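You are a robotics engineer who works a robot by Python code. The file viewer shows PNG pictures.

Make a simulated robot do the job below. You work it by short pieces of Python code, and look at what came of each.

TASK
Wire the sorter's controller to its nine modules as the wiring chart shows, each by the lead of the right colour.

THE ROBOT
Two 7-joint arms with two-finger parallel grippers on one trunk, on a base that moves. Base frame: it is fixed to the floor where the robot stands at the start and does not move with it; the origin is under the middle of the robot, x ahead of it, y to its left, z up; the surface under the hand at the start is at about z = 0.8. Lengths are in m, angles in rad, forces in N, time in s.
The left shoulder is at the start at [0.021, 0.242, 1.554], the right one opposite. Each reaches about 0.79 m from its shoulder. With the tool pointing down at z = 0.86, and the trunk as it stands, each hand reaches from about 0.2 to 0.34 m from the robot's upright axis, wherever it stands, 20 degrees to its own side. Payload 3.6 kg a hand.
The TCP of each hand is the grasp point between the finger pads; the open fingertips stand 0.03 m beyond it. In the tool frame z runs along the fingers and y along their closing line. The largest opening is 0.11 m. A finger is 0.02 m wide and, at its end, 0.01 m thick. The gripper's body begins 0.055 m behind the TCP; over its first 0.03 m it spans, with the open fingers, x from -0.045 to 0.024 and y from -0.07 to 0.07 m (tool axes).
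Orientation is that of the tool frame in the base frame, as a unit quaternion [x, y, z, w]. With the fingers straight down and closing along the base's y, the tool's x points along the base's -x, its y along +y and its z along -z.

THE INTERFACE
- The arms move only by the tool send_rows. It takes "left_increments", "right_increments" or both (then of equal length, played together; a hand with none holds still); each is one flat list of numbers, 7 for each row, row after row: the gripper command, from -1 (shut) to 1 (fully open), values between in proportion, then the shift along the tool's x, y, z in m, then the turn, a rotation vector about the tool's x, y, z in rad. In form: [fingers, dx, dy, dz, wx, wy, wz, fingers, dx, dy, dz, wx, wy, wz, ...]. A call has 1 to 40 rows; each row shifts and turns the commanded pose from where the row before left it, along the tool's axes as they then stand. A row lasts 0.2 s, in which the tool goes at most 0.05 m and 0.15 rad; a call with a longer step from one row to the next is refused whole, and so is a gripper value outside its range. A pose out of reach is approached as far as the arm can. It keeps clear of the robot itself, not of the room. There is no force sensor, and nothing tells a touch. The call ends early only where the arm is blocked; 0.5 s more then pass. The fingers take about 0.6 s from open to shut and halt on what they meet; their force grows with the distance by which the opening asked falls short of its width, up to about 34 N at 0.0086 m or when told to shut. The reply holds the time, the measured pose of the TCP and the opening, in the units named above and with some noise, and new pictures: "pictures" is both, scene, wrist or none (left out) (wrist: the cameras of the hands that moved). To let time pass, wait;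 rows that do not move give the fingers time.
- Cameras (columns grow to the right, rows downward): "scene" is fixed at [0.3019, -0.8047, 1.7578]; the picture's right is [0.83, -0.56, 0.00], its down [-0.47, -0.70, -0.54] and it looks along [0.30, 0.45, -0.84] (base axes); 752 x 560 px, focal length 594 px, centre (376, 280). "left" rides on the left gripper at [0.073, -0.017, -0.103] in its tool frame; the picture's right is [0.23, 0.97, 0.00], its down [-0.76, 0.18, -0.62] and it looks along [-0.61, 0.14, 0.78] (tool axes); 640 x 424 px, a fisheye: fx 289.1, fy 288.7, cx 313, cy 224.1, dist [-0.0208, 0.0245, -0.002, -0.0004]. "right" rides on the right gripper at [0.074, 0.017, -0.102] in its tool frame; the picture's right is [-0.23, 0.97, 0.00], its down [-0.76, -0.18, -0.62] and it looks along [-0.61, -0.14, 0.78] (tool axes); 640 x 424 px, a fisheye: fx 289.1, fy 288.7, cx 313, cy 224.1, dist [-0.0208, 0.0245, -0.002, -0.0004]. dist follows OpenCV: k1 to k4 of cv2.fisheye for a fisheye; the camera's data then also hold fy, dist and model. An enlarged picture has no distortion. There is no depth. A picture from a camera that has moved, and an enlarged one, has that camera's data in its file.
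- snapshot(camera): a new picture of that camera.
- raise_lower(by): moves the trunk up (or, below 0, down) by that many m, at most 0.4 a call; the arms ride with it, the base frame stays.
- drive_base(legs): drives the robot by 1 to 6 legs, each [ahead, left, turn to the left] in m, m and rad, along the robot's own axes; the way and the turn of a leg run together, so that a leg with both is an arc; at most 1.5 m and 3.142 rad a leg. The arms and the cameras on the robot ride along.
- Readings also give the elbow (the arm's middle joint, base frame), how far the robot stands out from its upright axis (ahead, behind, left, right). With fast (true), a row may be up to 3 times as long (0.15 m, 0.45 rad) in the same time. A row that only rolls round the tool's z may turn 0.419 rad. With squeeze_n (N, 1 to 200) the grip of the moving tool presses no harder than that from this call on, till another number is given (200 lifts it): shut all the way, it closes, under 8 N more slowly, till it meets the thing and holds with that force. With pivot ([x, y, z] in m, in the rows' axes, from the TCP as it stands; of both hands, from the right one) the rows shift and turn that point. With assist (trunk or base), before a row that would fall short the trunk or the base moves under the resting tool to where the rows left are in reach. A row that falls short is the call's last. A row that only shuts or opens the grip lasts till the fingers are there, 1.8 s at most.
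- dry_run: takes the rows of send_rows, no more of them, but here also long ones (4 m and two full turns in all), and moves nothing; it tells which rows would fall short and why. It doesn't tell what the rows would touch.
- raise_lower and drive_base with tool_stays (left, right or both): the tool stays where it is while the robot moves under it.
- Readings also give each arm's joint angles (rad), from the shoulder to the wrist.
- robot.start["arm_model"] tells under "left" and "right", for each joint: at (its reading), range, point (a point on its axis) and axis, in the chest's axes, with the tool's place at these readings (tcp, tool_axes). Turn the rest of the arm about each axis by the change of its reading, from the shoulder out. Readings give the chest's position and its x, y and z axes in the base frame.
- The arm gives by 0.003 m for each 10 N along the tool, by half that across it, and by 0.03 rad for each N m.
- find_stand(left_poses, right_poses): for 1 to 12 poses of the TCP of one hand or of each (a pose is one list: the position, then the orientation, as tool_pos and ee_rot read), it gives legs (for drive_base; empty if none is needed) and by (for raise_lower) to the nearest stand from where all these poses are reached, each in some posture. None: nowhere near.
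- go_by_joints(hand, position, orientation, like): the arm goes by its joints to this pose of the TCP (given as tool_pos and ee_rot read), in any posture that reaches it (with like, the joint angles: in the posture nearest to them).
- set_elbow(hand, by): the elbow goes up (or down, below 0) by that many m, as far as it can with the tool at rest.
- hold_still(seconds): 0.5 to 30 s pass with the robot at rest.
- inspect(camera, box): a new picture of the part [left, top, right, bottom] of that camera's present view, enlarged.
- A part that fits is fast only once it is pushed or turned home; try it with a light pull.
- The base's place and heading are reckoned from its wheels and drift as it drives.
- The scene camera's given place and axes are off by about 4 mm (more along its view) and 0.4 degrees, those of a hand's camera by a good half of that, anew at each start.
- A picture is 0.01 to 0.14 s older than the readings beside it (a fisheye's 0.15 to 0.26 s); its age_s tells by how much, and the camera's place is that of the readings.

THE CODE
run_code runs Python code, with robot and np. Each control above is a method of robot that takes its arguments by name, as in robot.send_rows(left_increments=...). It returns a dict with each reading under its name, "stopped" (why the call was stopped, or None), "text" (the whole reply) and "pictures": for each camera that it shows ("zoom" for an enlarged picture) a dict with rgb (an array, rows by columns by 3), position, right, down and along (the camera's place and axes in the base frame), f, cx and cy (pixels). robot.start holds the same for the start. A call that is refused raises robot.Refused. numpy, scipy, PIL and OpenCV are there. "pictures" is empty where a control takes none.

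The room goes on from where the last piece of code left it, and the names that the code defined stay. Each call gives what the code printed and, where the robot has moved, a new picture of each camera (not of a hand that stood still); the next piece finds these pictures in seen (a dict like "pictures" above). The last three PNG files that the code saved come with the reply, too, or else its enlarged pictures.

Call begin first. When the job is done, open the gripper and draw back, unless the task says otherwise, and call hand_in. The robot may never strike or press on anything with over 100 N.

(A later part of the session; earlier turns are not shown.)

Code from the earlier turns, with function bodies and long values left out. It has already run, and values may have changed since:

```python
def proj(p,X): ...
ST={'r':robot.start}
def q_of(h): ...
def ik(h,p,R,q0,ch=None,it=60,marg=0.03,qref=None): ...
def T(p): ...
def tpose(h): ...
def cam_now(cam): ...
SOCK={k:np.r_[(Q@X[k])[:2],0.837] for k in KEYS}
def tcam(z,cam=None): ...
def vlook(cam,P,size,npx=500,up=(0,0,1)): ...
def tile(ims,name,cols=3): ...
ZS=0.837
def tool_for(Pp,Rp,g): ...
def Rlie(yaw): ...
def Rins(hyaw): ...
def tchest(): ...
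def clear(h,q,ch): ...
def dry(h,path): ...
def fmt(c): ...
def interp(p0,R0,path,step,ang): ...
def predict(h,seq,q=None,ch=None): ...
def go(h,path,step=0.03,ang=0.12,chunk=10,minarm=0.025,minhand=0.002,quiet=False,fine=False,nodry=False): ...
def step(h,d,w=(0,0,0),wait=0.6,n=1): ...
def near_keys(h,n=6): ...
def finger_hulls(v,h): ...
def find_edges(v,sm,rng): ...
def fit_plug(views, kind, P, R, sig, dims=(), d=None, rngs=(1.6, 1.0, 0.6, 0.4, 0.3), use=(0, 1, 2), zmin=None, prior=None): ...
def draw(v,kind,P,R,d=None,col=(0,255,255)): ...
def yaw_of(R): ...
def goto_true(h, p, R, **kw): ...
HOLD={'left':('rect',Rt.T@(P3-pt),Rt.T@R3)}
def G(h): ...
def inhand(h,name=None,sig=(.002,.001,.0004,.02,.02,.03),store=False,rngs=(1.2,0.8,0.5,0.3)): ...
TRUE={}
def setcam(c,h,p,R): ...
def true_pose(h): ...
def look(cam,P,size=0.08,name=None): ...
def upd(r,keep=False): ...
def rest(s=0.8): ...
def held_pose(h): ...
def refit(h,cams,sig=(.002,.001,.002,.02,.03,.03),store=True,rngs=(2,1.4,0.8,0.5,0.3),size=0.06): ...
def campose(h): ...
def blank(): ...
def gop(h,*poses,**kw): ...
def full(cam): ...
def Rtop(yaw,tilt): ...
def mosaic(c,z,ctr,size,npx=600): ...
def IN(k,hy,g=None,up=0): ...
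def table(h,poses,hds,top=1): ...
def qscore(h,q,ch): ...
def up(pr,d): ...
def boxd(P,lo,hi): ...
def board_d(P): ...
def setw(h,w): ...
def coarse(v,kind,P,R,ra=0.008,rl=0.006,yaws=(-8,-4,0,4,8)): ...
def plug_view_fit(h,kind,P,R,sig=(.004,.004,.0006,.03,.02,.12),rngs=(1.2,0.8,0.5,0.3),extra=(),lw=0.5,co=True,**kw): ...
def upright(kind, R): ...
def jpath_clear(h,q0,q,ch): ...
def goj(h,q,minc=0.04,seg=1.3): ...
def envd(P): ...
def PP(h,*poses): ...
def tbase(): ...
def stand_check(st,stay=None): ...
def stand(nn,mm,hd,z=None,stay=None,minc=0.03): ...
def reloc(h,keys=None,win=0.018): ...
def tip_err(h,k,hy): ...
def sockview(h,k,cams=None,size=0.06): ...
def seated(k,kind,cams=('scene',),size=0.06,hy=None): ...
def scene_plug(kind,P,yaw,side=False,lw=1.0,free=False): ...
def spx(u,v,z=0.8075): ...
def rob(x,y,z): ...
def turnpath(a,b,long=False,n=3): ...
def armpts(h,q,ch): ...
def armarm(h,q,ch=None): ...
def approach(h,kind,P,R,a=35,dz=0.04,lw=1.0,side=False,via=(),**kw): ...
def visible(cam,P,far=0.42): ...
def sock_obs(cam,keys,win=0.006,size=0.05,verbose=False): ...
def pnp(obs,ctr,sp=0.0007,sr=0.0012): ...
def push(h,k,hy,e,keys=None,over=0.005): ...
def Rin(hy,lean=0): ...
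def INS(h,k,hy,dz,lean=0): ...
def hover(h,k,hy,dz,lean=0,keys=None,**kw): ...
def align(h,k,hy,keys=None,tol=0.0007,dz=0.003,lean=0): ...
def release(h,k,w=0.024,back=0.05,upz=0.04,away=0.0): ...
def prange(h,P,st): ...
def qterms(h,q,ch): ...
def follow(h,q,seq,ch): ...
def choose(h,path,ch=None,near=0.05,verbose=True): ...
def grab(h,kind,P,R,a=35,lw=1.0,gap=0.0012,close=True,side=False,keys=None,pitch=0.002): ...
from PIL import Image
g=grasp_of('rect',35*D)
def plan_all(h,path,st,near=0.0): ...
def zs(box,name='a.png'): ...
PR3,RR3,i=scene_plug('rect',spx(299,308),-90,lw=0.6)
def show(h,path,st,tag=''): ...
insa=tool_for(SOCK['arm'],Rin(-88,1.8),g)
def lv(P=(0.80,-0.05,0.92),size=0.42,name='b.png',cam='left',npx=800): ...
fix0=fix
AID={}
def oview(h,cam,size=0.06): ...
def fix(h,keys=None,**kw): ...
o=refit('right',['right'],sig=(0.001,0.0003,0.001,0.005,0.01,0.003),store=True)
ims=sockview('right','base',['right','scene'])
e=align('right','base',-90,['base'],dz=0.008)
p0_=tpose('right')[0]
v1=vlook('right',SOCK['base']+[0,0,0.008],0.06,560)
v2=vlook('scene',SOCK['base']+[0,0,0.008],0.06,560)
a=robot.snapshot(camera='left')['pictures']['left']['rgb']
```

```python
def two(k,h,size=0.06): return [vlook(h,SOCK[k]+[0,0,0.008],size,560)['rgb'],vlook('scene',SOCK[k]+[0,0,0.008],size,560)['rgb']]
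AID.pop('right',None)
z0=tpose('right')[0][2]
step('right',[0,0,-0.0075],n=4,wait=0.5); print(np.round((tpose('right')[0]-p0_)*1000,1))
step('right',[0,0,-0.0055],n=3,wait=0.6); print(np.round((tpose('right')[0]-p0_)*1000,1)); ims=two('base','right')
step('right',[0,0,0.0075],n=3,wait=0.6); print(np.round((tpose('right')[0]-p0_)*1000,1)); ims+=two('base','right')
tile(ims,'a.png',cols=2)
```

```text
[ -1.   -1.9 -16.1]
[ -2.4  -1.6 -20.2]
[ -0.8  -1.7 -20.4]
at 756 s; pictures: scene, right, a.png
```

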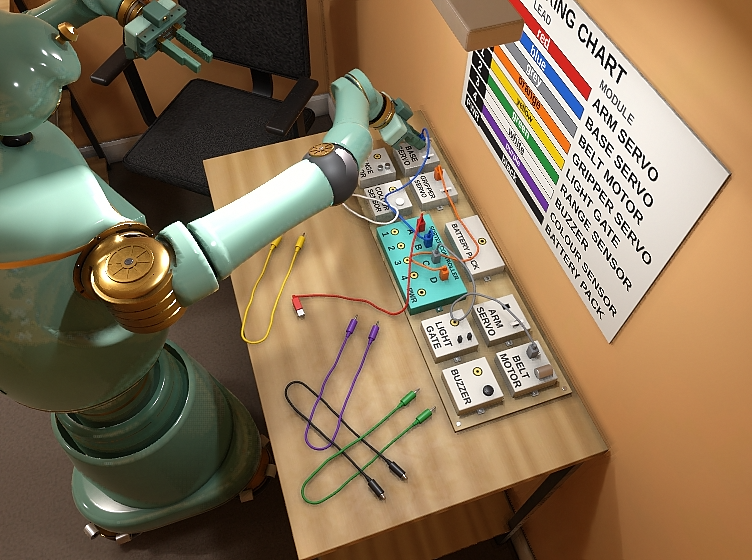

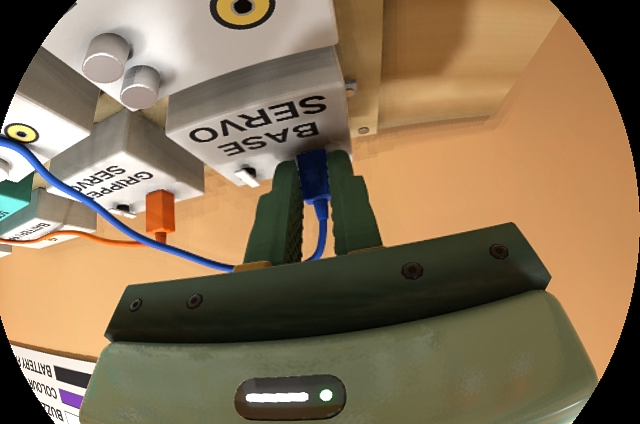

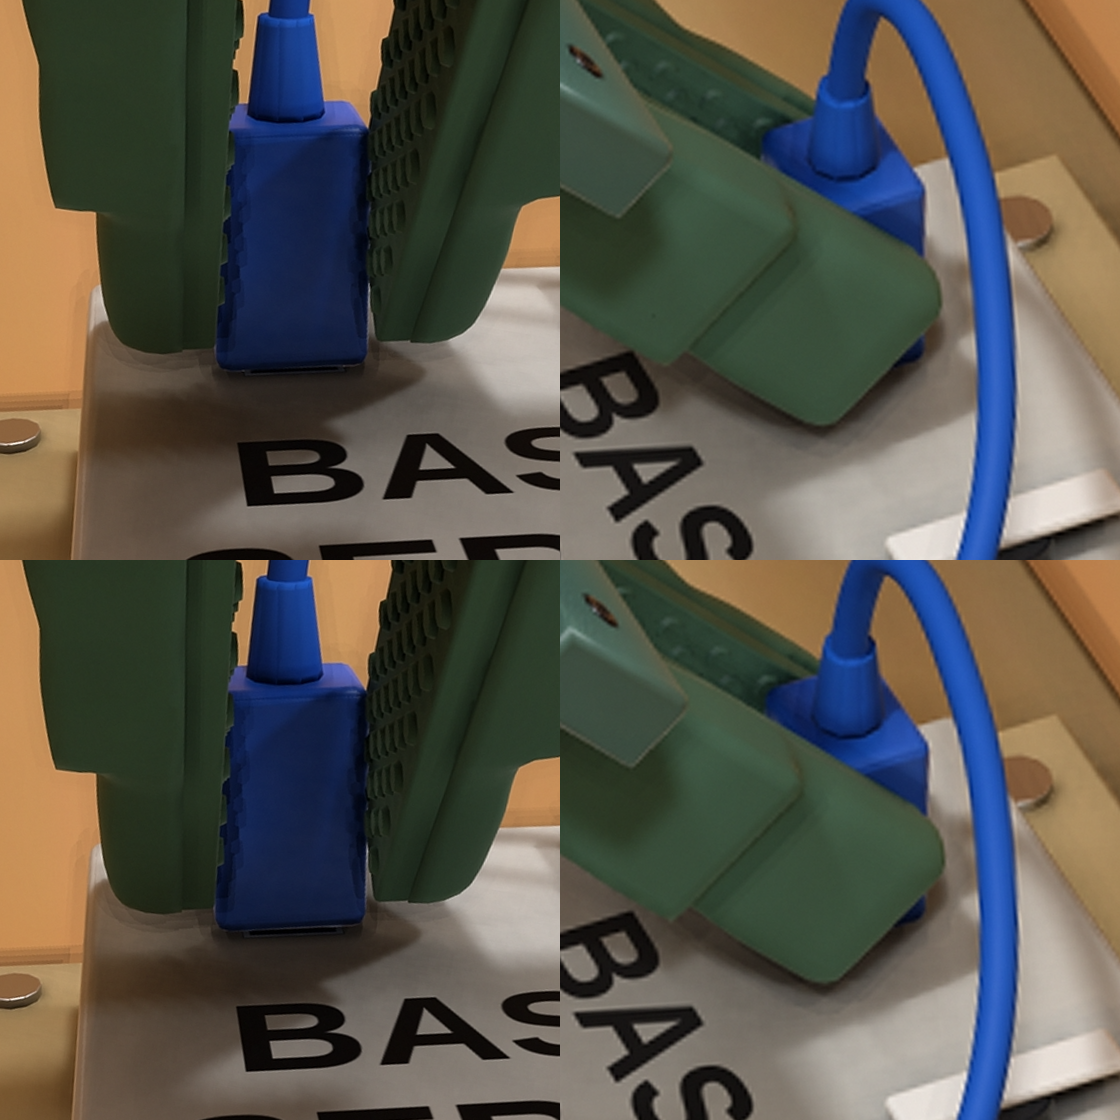

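```python
step('right',[0,0,-0.0100],n=4,wait=0.6); print(np.round((tpose('right')[0]-p0_)*1000,1)); ims=two('base','right',0.04)
step('right',[0,0,0.0075],n=3,wait=0.6); print(np.round((tpose('right')[0]-p0_)*1000,1)); ims+=two('base','right',0.04)
tile(ims,'a.png',cols=2)
```

```text
[ -2.4  -2.9 -22.5]
[ -0.8  -1.4 -19.9]
at 759 s; pictures: scene, a.png
```

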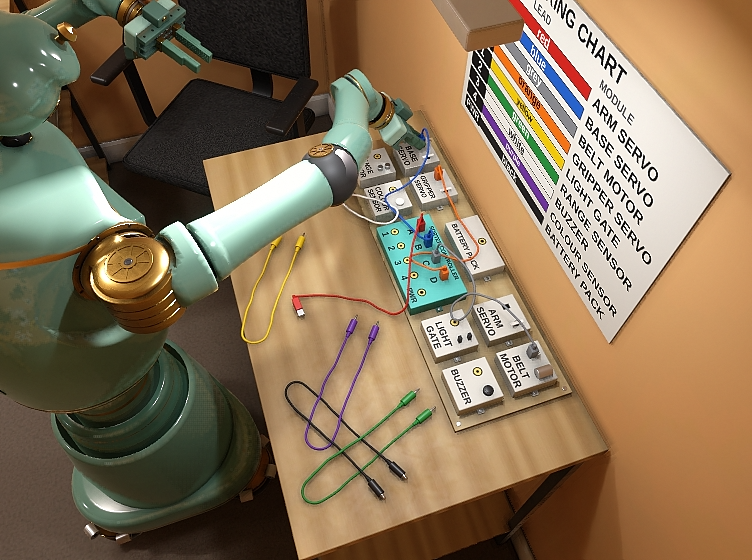

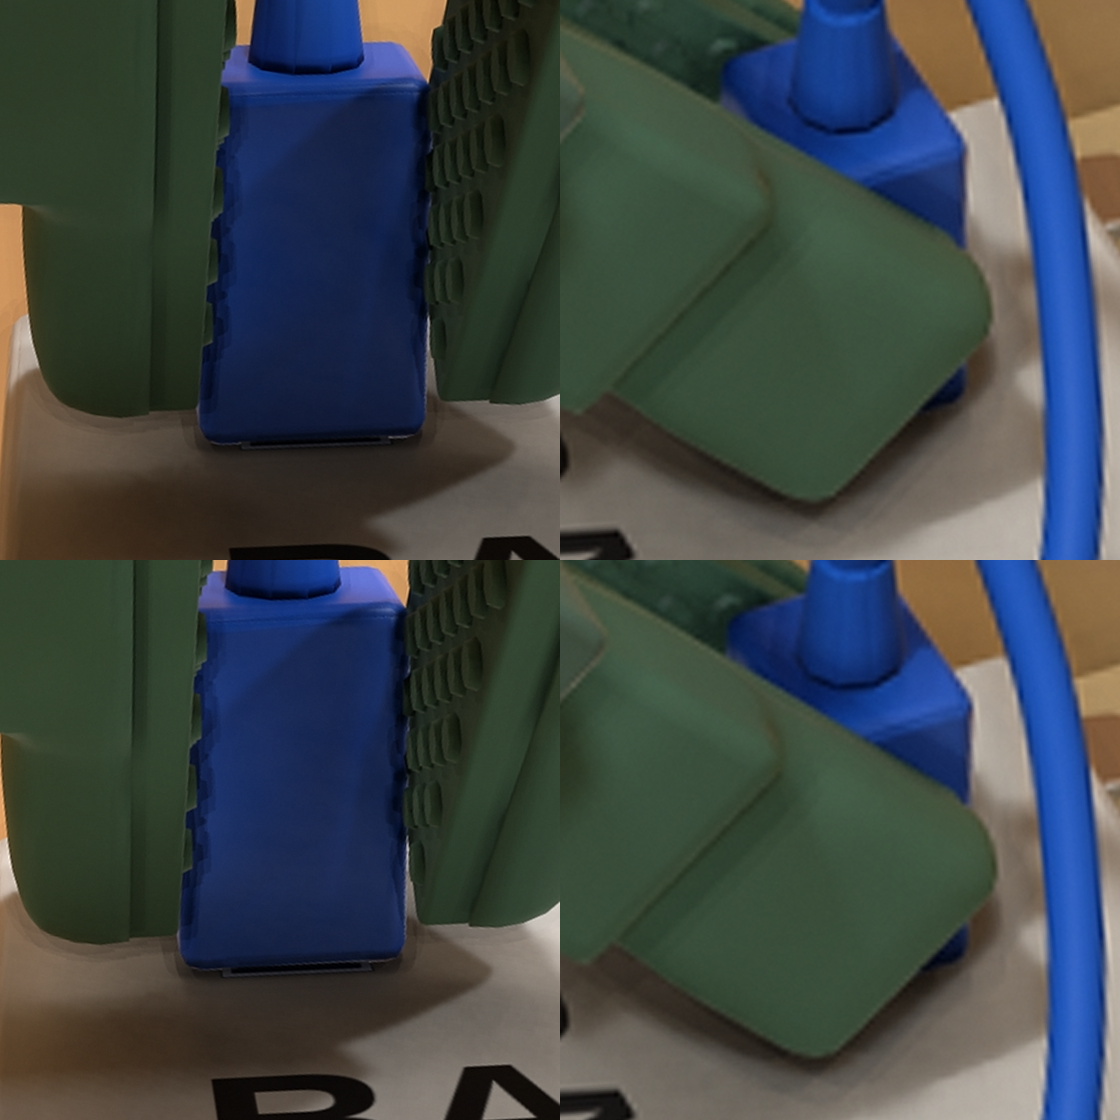

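```python
release('right','base',w=0.026)
p,R=tpose('right')
go('right',(np.array([0.74,0.12,1.02]),R)); rest()
fix0('right',verbose=True)
ims=seated('base','rect',('right','scene'))
tile(ims,'a.png',cols=2)
lv(P=(0.72,0.08,0.83),size=0.3,name='b.png');lv(P=(0.74,0.08,0.83),size=0.3,name='c.png',cam='right');
```

```text
width 0.0259 [0.8427 0.1763 0.9455]
right err mm [-1.3 -0.1 -0.3] deg [ 0.09 -0.14  0.14] q [ 2.26  0.46 -1.94  1.8   1.78 -1.82  2.43] {'hand': 0.177, 'arm': 0.18, 'wall': 0.262, 'body': 0.21, 'lim': 0.574, 'elbow': 1.796}
col 0.83 [ 0.7 -1.4]; 1 0.97 [ 1.1 -1.4]; 2 0.98 [ 1.1 -1.5]; 3 0.94 [ 1.2 -1.6]; 4 0.95 [ 1.3 -1.7]; 
fix right ['1', '2', '3', '4'] [-0.5  1.  -0.3  0.8  0.3 -1.5] res 0.03
at 765 s; pictures: scene, right, a.png, b.png, c.png
```

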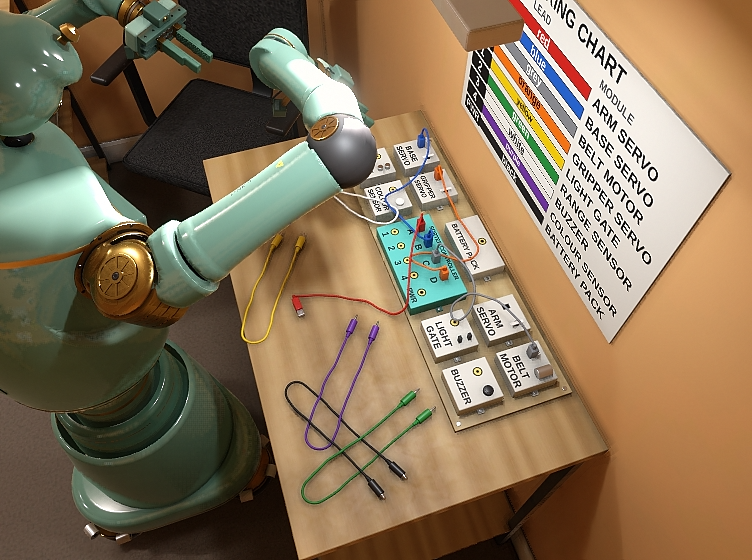

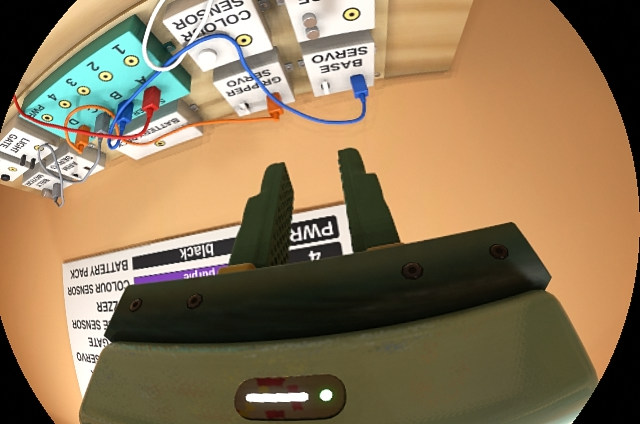

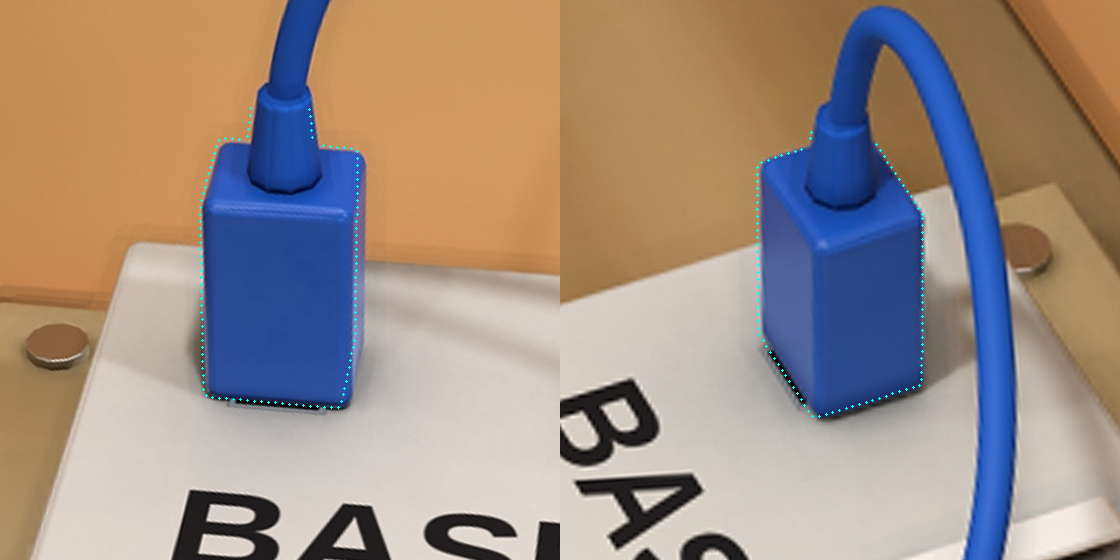

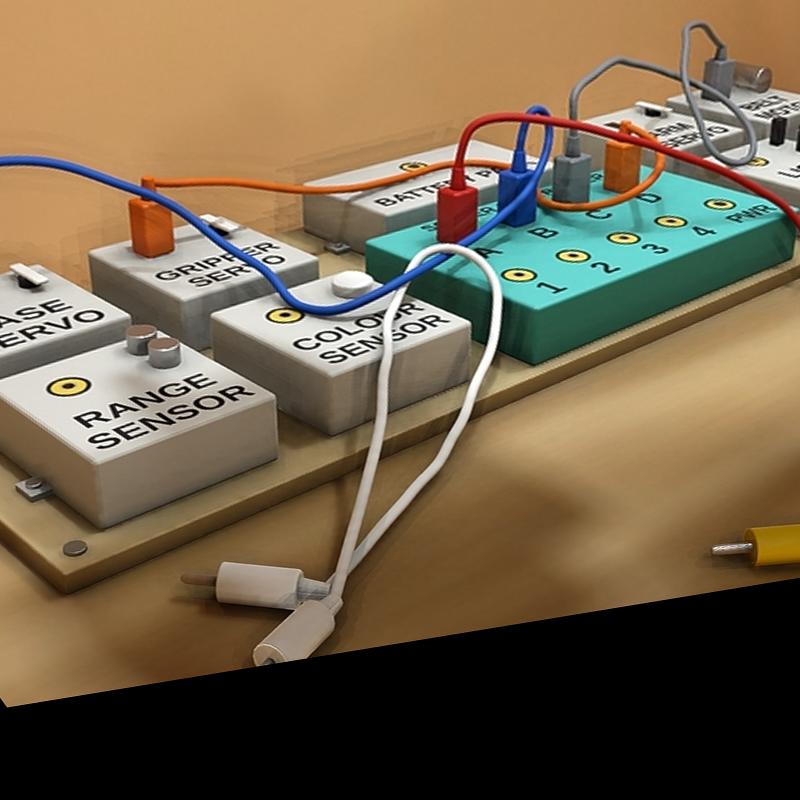

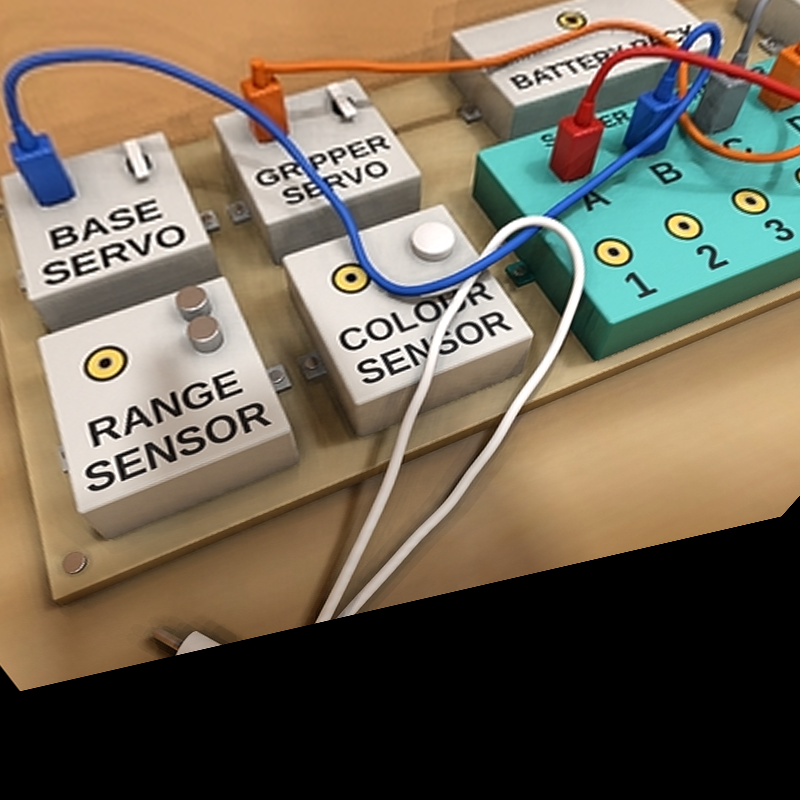

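```python
PR3,RR3,i=scene_plug('rect',PR3,-85,lw=0.6)
pkr=tool_for(PR3,Rlie(yaw_of(RR3)),g); midr=tool_for(np.array([0.66,-0.22,0.96]),Rlie(-88),g); endr=tool_for(np.array([0.72,-0.27,0.96]),Rins(-88),g)
for st in [(0.0,-0.26,-30,1.2),(0.04,-0.2,-30,1.2),(0.06,-0.12,-30,1.2),(0.137,-0.05,-30,1.2)]:
    show('left',[up(pkr,0.08),pkr,up(pkr,0.06),midr]+turnpath(midr,endr,False,4),st)
for st in [(0.137,-0.28,-30,1.10),(0.137,-0.22,-30,1.10),(0.137,-0.12,-30,1.10)]:
    show('left',[tool_for(np.array([0.82,-0.25,0.95]),Rins(-88),g),up(insa,0.04),insa],st)
print(stand_check((0.04,-0.2,-30,1.2)))
blank()
```

```text
plug [ 0.5436 -0.1267  0.8075] yaw -85.0 pitch -0.6 roll 0.6 res 0.039
(0.0, -0.26, -30, 1.2)  35
    (1.43, 'arm', 0.08) [-0.65  1.28  0.4   1.79 -1.08  0.92 -1.71] [ 1.23  0.83 -0.81  1.09 -2.05  1.65  1.72]
    (-1, 'fail', 0.71) [ 2.    0.41  2.43  1.79 -0.98 -1.85  0.68] [ 2.19  0.12  2.54  1.5  -1.19 -1.28  2.97]
(0.04, -0.2, -30, 1.2)  34
    (1.42, 'arm', 0.08) [-0.51  1.18  0.27  2.02 -1.38  0.81 -1.35] [ 1.1   0.72 -0.62  1.29 -2.29  1.71  1.89]
    (-1, 'fail', 0.71) [ 1.94  0.17  2.44  2.02 -0.71 -1.98  0.66] [ 2.21 -0.09  2.54  1.65 -1.03 -1.29  2.97]
(0.06, -0.12, -30, 1.2)  30
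    (0.93, 'sing', 0.0) [ 0.1   1.34 -0.48  2.13 -1.57  0.47 -0.85] [ 1.11  0.49 -0.56  1.25 -2.52  1.77  1.96]
    (-1, 'fail', 0.71) [ 1.89 -0.17  2.46  2.13 -0.36 -2.12  0.83] [ 2.19 -0.33  2.54  1.71 -0.8  -1.27  2.97]
(0.137, -0.05, -30, 1.2)  17
    (0.49, 'lim', 0.0) [ 0.41  1.19 -0.89  2.34 -2.52  0.56  0.02] [ 1.05  0.36 -0.6   1.46 -2.67  1.79  2.2 ]
    (0.46, 'lim', 0.29) [ 1.44  1.23 -2.05  2.34  0.14 -0.37 -1.99] [ 1.86  0.59 -1.97  1.46  2.12 -0.79 -0.09]
(0.137, -0.28, -30, 1.1)  42
    (1.64, 'elb', 0.75) [ 1.32  1.12 -0.77  1.48 -1.95  1.77  1.87] [ 1.28  0.89 -0.83  0.99 -1.97  1.6   1.57]
    (1.64, 'elb', 0.75) [ 1.32  1.12 -0.77  1.48  2.29 -1.77 -0.17] [ 1.25  0.86 -0.74  0.99  2.08 -1.64 -0.6 ]
(0.137, -0.22, -30, 1.1)  43
    (1.55, 'elb', 0.75) [ 1.3   0.93 -0.67  1.46 -2.16  1.85  1.94] [ 1.28  0.72 -0.71  0.95 -2.16  1.64  1.63]
    (1.55, 'elb', 0.75) [ 1.4   0.99 -0.85  1.46  2.2  -1.73 -0.09] [ 1.31  0.75 -0.81  0.95  2.01 -1.59 -0.55]
(0.137, -0.12, -30, 1.1)  34
    (1.05, 'elb', 0.75) [ 1.37  0.62 -0.64  1.32 -2.41  1.91  1.98] [ 1.37  0.44 -0.63  0.72 -2.38  1.62  1.65]
    (1.05, 'elb', 0.75) [ 1.23  0.34 -0.15  1.32  1.82 -2.39  0.22] [ 1.3   0.24 -0.03  0.72  1.28 -1.87 -0.54]
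{'left': (True, {'hand': 0.185, 'arm': 0.185, 'wall': 0.38, 'body': 0.221, 'lim': 0.371, 'elbow': 2.142, 'tip': 0.254}), 'right': (True, {'hand': 0.181, 'arm': 0.191, 'wall': 0.305, 'body': 0.21, 'lim': 0.578, 'elbow': 1.792, 'tip': 0.128})}
at 765 s; pictures: none, as the robot has not moved
```

```python
stand(0.03,-0.24,-30,1.2)
setw('left',0.034)
tg=tool_for(np.array([0.64,-0.15,0.94]),Rlie(-85),g)
qt,ok=ik('left',*tg,np.array([0.2,1.3,-0.3,1.7,-1.2,0.9,-1.4]),tchest()); print(ok,np.round(qt,2),q_of('left'))
print(fmt(jpath_clear('left',q_of('left'),qt,tchest())), min(armarm('left',q_of('left')+(qt-q_of('left'))*t) for t in np.linspace(0,1,9)))
goj('left',qt); rest(); print(near_keys('left',8)); reloc('left')
```

```text
{'left': (True, {'hand': 0.19, 'arm': 0.19, 'wall': 0.389, 'body': 0.221, 'lim': 0.371, 'elbow': 2.142, 'tip': 0.254}), 'right': (True, {'hand': 0.184, 'arm': 0.192, 'wall': 0.306, 'body': 0.21, 'lim': 0.578, 'elbow': 1.792, 'tip': 0.127})}
stand [  0.028  -0.24  -30.083   1.201] {'left': ([1.18, 0.93, -0.73, 2.0, -1.5, 1.15, 2.35], {'hand': 0.205, 'arm': 0.205, 'wall': 0.356, 'body': 0.252, 'lim': 0.509, 'elbow': 2.004}), 'right': ([2.1, 0.42, -1.92, 1.64, 1.74, -1.77, 2.3], {'hand': 0.288, 'arm': 0.288, 'wall': 0.504, 'body': 0.205, 'lim': 0.65, 'elbow': 1.635})}
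True [ 0.08  1.4  -0.19  1.67 -1.07  0.97 -1.57] [ 1.18   0.925 -0.728  2.002 -1.503  1.147  2.347]
{'hand': 0.143, 'arm': 0.205, 'wall': 0.284, 'body': 0.252, 'lim': 0.511, 'elbow': 1.665, 'tip': 0.101} 0.094637324097991
left by joints [ 0.03  1.42 -0.16  1.68 -1.06  0.96 -1.57] off 0.04 {'hand': 0.143, 'arm': 0.205, 'wall': 0.284, 'body': 0.252, 'lim': 0.511, 'elbow': 1.665, 'tip': 0.101}
['3', '4', 'PWR', 'light', 'arm', 'buz']
3 0.39 [-0.2  8. ]; 4 0.84 [0.2 8.1]; PWR 0.96 [0.6 8.2]; light 0.78 [1.5 8.6]; arm 0.67 [1.5 9.6]; buz 0.97 [2.4 8.9]; 
reloc [ -0.2  -6.6   0.3  -0.3  -0.2 -11.1] res 0.0
stand [  0.026  -0.24  -30.718   1.2  ]
at 779 s; pictures: scene, right, left, 2412_zoom.png, 2413_zoom.png, 2414_zoom.png
```

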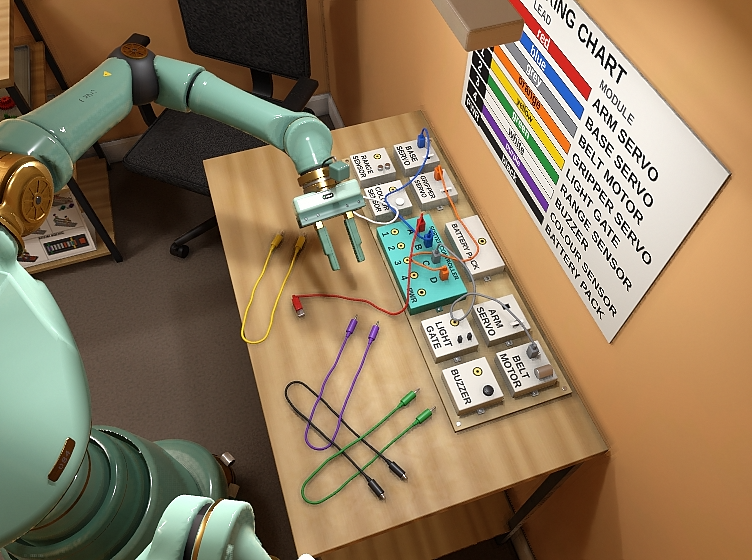

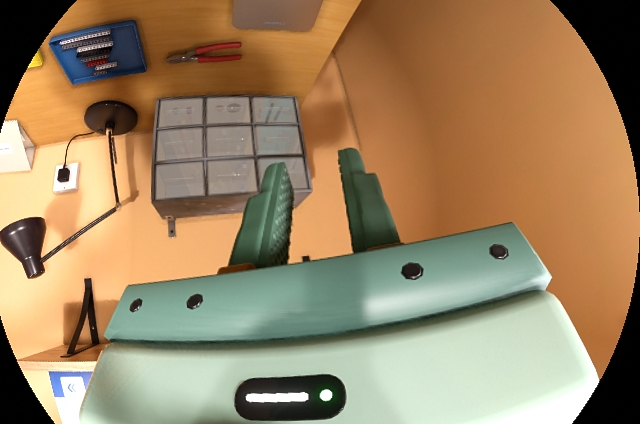

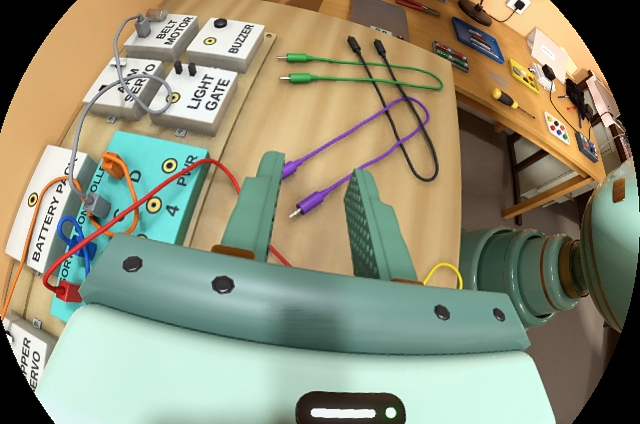

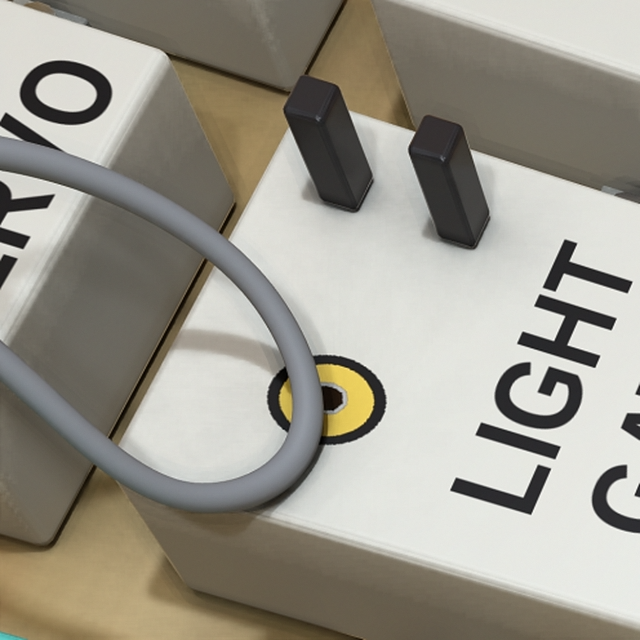

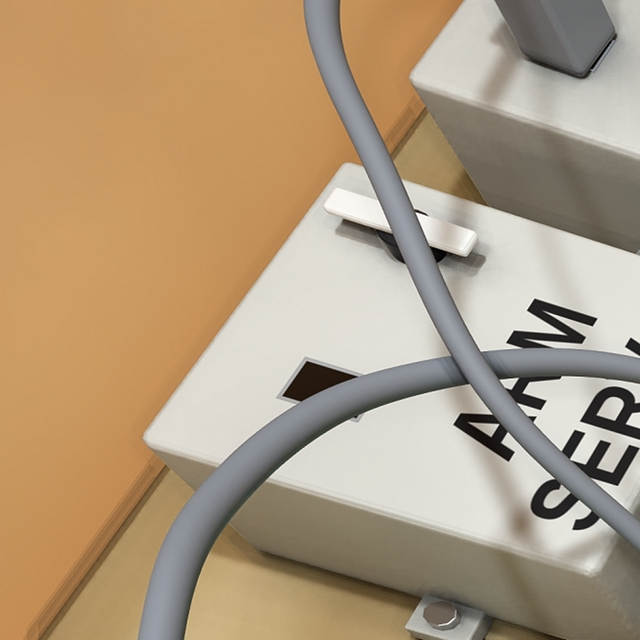

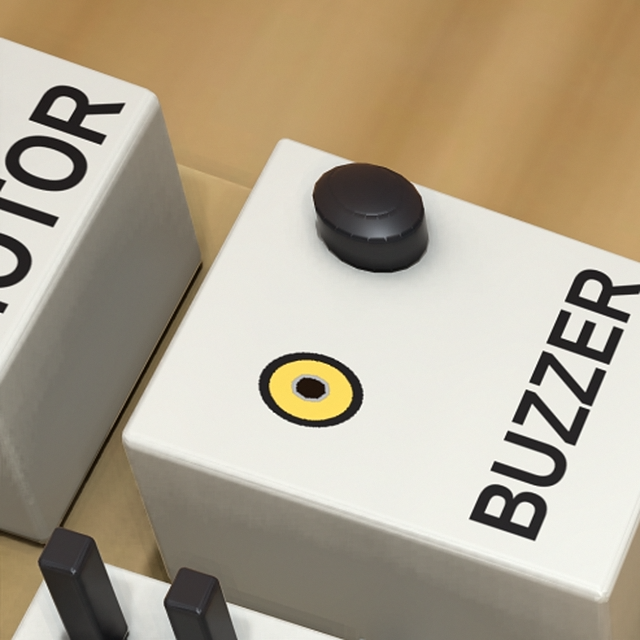

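```python
Pq,Rq,ims=approach('left','rect',PR3,RR3,lw=0.6,via=[up(pkr,0.09)])
ims+=grab('left','rect',Pq,Rq,lw=0.6)
tile(ims,'a.png',cols=3)
```

```text
left err mm [ 0.4 -1.4  0.7] deg [0.21 0.13 0.21] q [-0.61  1.17  0.26  1.84 -1.17  0.83 -1.68] {'hand': 0.064, 'arm': 0.127, 'wall': 0.381, 'body': 0.26, 'lim': 0.546, 'elbow': 1.843}
fix: no socket seen
plug [ 0.5441 -0.127   0.8073] yaw -85.0 pitch -1.8 roll -0.7 res 0.026
fix: no socket seen
plug [ 0.5433 -0.1256  0.8076] yaw -84.9 pitch 0.0 roll -0.1 res 0.058
left err mm [ 0.9  0.3 -1.6] deg [-0.07 -0.25  0.16] q [-0.45  1.11  0.08  1.73 -1.18  0.84 -1.79] {'hand': 0.023, 'arm': 0.085, 'wall': 0.382, 'body': 0.252, 'lim': 0.705, 'elbow': 1.728}
fix: no socket seen
off target mm [-0.3  0.4  0.5]
fix: no socket seen
plug [ 0.544  -0.1262  0.8077] yaw -84.8 pitch -0.0 roll -0.0 res 0.035
width 0.0117 in tool [0.004  0.0003 0.0379] nominal [0.0032 0.     0.0378] axis [ 0.5725 -0.0004  0.8199] nominal [0.5736 0.     0.8192]
at 788 s; pictures: scene, left, a.png
```

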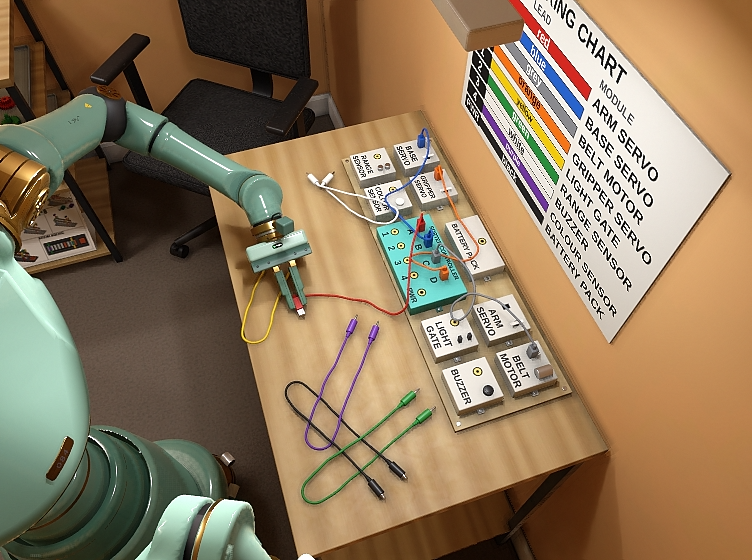

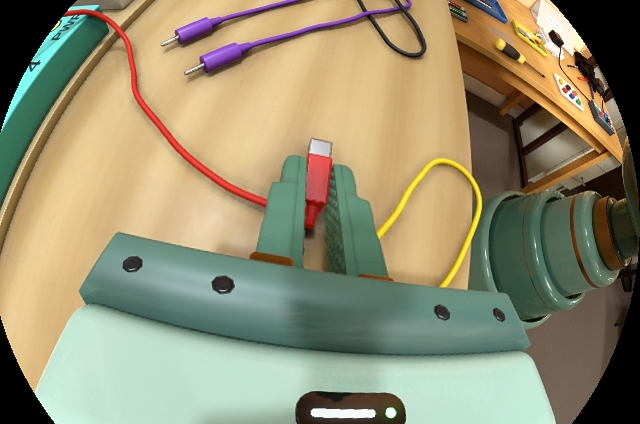

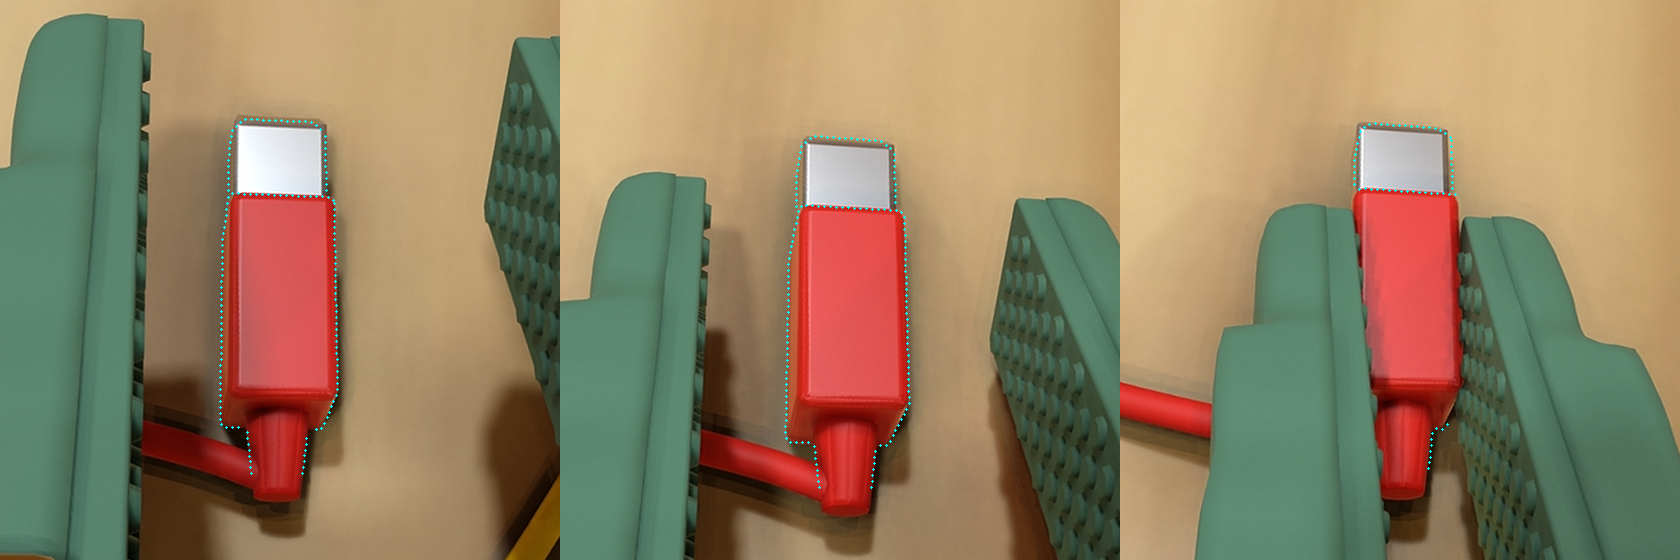

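```python
gl=G('left'); cur=tpose('left')
mid=tool_for(np.array([0.62,-0.20,0.98]),Rlie(-88),gl); end=tool_for(np.array([0.66,-0.26,1.0]),Rins(-88),gl)
pth=[up(cur,0.06),mid]+turnpath(mid,end,False,4)
print(predict('left',interp(*cur,pth,.04,.15)))
go('left',pth); rest(0.5)
stand(0.135,-0.25,-30,None)
stand(*tbase()[:3],1.12,stay='left')
zs([370,150,590,370],'b.png')
```

```text
(True, array([-0.5953,  2.5356,  0.0276,  1.6457,  0.0754,  0.6954,  1.3267]), {'hand': 0.051, 'arm': 0.114, 'wall': 0.252, 'body': 0.235, 'lim': 0.03, 'elbow': 1.646})
left err mm [-1.   1.3 -0.5] deg [-0.14  0.03 -0.26] q [-0.56  2.54  0.01  1.66  0.08  0.71  1.31] {'hand': 0.215, 'arm': 0.142, 'wall': 0.253, 'body': 0.235, 'lim': 0.027, 'elbow': 1.663}
{'left': (True, {'hand': 0.14, 'arm': 0.073, 'wall': 0.151, 'body': 0.235, 'lim': 0.027, 'elbow': 1.665, 'tip': 0.116}), 'right': (True, {'hand': 0.232, 'arm': 0.232, 'wall': 0.398, 'body': 0.205, 'lim': 0.653, 'elbow': 1.639, 'tip': 0.252})}
stand [  0.136  -0.249 -30.431   1.197] {'left': ([-0.56, 2.54, 0.01, 1.66, 0.08, 0.71, 1.31], {'hand': 0.137, 'arm': 0.071, 'wall': 0.149, 'body': 0.235, 'lim': 0.027, 'elbow': 1.665}), 'right': ([2.11, 0.43, -1.91, 1.64, 1.75, -1.78, 2.3], {'hand': 0.232, 'arm': 0.232, 'wall': 0.397, 'body': 0.205, 'lim': 0.653, 'elbow': 1.639})}
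{'left': (True, {'hand': 0.135, 'arm': 0.077, 'wall': 0.146, 'body': 0.235, 'lim': 0.03, 'elbow': 1.662, 'tip': 0.116}), 'right': (True, {'hand': 0.225, 'arm': 0.244, 'wall': 0.381, 'body': 0.205, 'lim': 0.653, 'elbow': 1.639, 'tip': 0.142})}
stand [  0.136  -0.249 -30.431   1.122] {'left': ([-0.23, 2.56, -0.06, 1.75, -0.05, 0.83, 1.43], {'hand': 0.137, 'arm': 0.111, 'wall': 0.148, 'body': 0.233, 'lim': 0.007, 'elbow': 1.751}), 'right': ([2.19, 0.47, -1.89, 1.76, 1.78, -1.85, 2.4], {'hand': 0.251, 'arm': 0.298, 'wall': 0.396, 'body': 0.21, 'lim': 0.6, 'elbow': 1.756})}
at 803 s; pictures: scene, right, left, b.png
```

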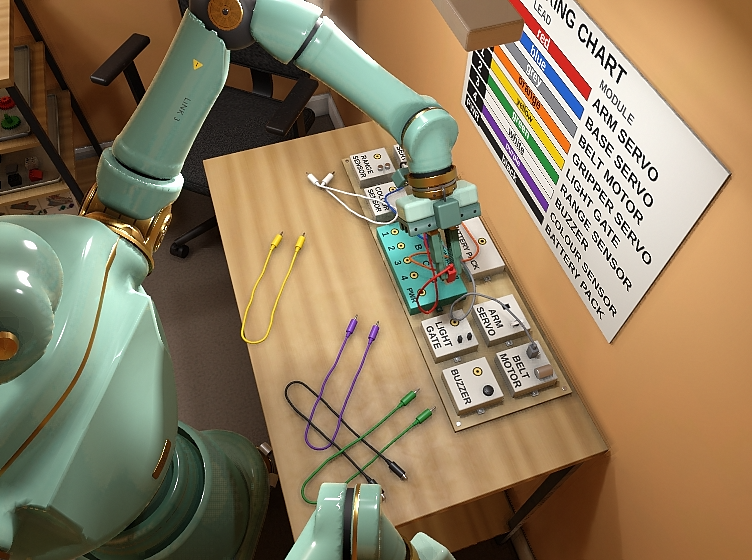

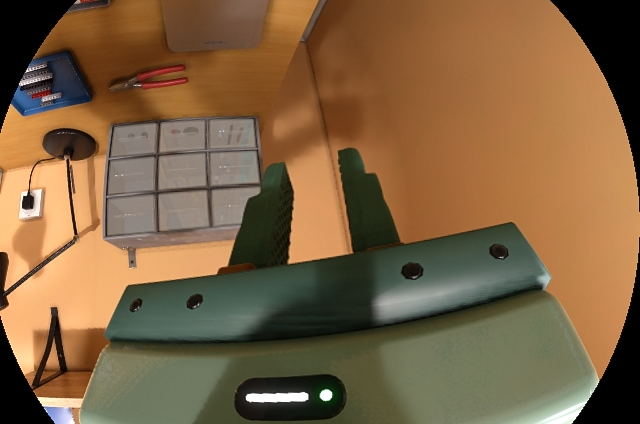

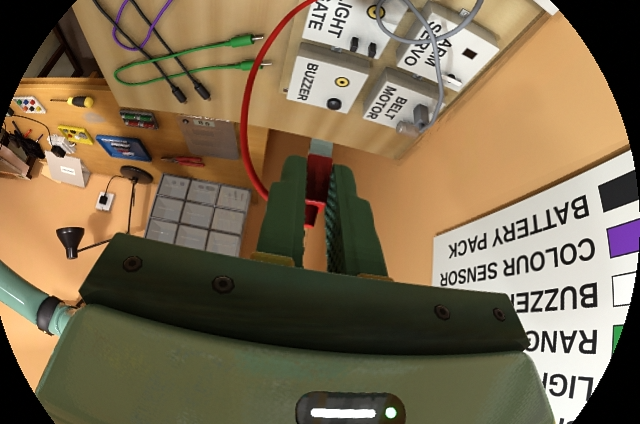

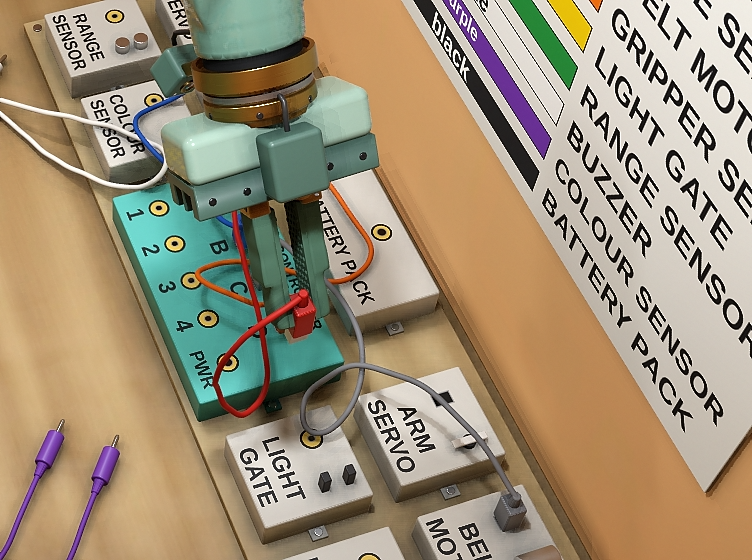

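```python
print(T(np.array(ST['r']['left_elbow'])) if 'left_elbow' in ST['r'] else [k for k in ST['r'] if 'elbow' in k])
r=upd(robot.set_elbow(hand='left',by=-0.14)); print(r['stopped'], np.round(q_of('left'),2), fmt(clear('left',q_of('left'),tchest())))
rest(); reloc('left',['buz','arm','light'])
blank()
```

```text
[ 0.5429 -0.0108  1.3422]
None [-0.56  1.98  0.79  1.75 -1.24  1.15  2.16] {'hand': 0.135, 'arm': 0.164, 'wall': 0.147, 'body': 0.27, 'lim': 0.585, 'elbow': 1.752}
buz 0.97 [-1.8  0.5]; arm 0.99 [-2.   0.3]; 
reloc [ 1.7 -0.1  0.3 -0.1 -0.  -0. ] res 0.0
stand [  0.138  -0.25  -30.432   1.121]
at 806 s; pictures: scene
```

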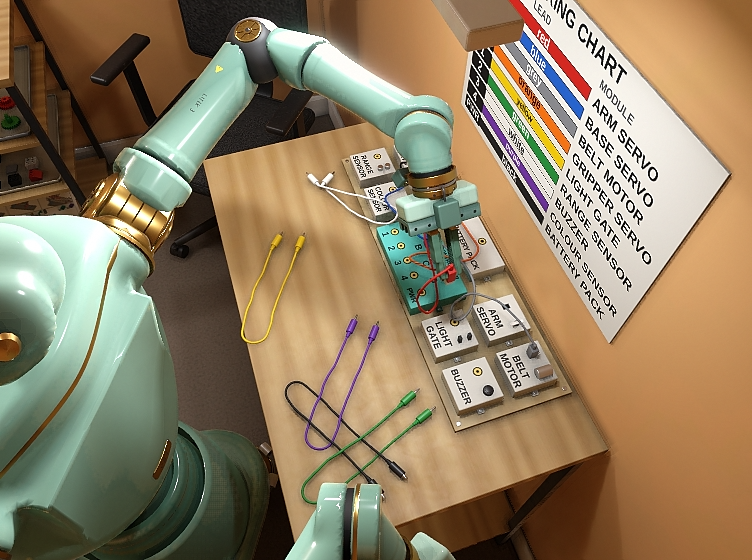

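```python
cur=tpose('left'); pth=PP('left',((0.78,-0.30,1.08),Rins(-88)),((0.87,-0.30,1.08),Rin(-88,1.8)))
p2=pth+PP('left',((0.882,-0.255,0.95),Rin(-88,1.8)))+[INS('left','arm',-88,0.01,1.8)]
print(predict('left',interp(*cur,p2,.04,.15))); print(dry('left',p2))
go('left',pth); rest()
zs([370,150,590,370],'b.png')
```

```text
(True, array([-1.1219,  2.2804,  0.8218,  1.0396, -0.7658,  1.043 ,  1.5305]), {'hand': 0.008, 'arm': 0.137, 'wall': 0.021, 'body': 0.246, 'lim': 0.03, 'elbow': 1.04})
every row is in reach
left err mm [-0.1  0.6 -0.4] deg [-0.03 -0.15 -0.07] q [-0.73  2.35  0.9   1.08 -1.05  1.43  1.78] {'hand': 0.037, 'arm': 0.171, 'wall': 0.05, 'body': 0.246, 'lim': 0.215, 'elbow': 1.08}
at 809 s; pictures: scene, left, b.png
```

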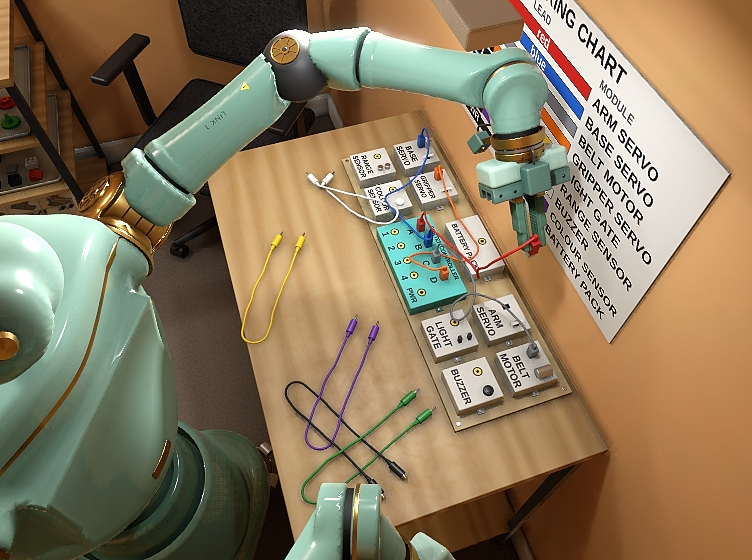

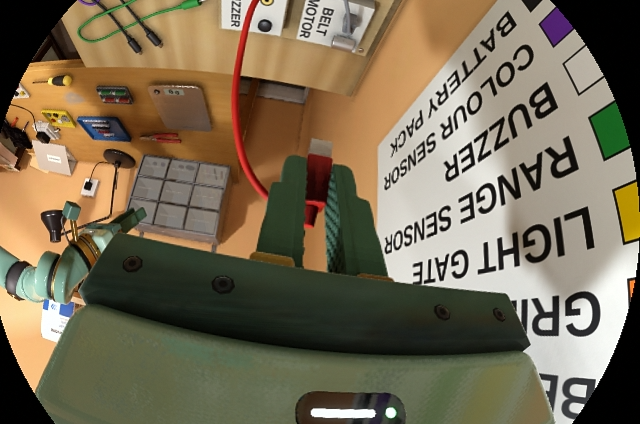

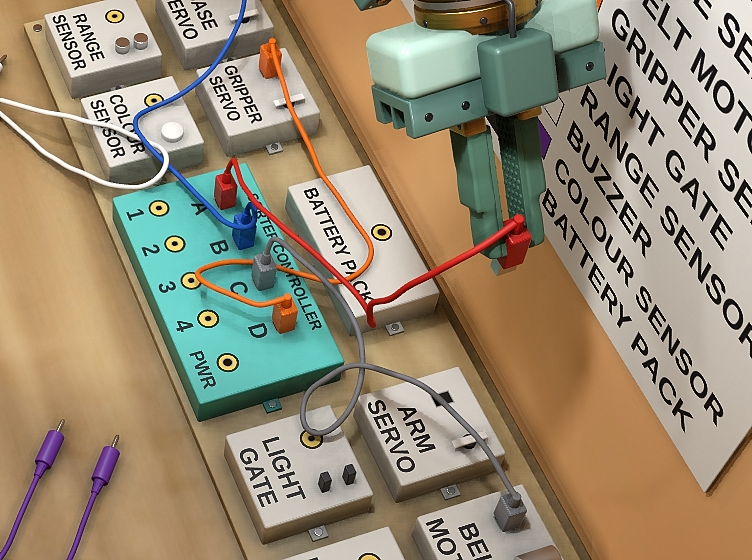

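```python
r=upd(robot.set_elbow(hand='left',by=-0.08)); print(r['stopped'], np.round(q_of('left'),2))
gop('left',((0.885,-0.262,0.98),Rin(-88,1.8)),((0.887,-0.257,0.935),Rin(-88,1.8)),step=0.02); rest()
fix('left',['arm','buz','light'],verbose=True)
o=refit('left',['left','scene'],sig=(0.002,0.001,0.002,0.02,0.01,0.03),store=False)
tile(o,'a.png',cols=2); zs([400,200,580,380],'b.png')
```

```text
None [-1.1   2.27  1.71  1.08 -1.73  1.77  1.84]
left err mm [-0.2 -0.8  2.5] deg [ 0.04 -0.06 -0.09] q [-1.09  2.17  1.14  1.15 -1.19  1.25  1.74] {'hand': 0.021, 'arm': 0.168, 'wall': 0.034, 'body': 0.258, 'lim': 0.066, 'elbow': 1.154}
arm 0.96 [2.2 0.2]; buz 0.96 [1.9 0. ]; light 0.25 [1.9 0.3]; 
fix left ['arm', 'buz'] [-2.  -0.6 -0.5 -0.1  0.3  0.2] res 0.01
refit: shift mm [-0.29  0.64  0.49] turn deg [ 0.1  0.3 -0.3] res 0.036 in tool [ 0.0042 -0.0004  0.0374]
at 814 s; pictures: scene, left, a.png, b.png
```

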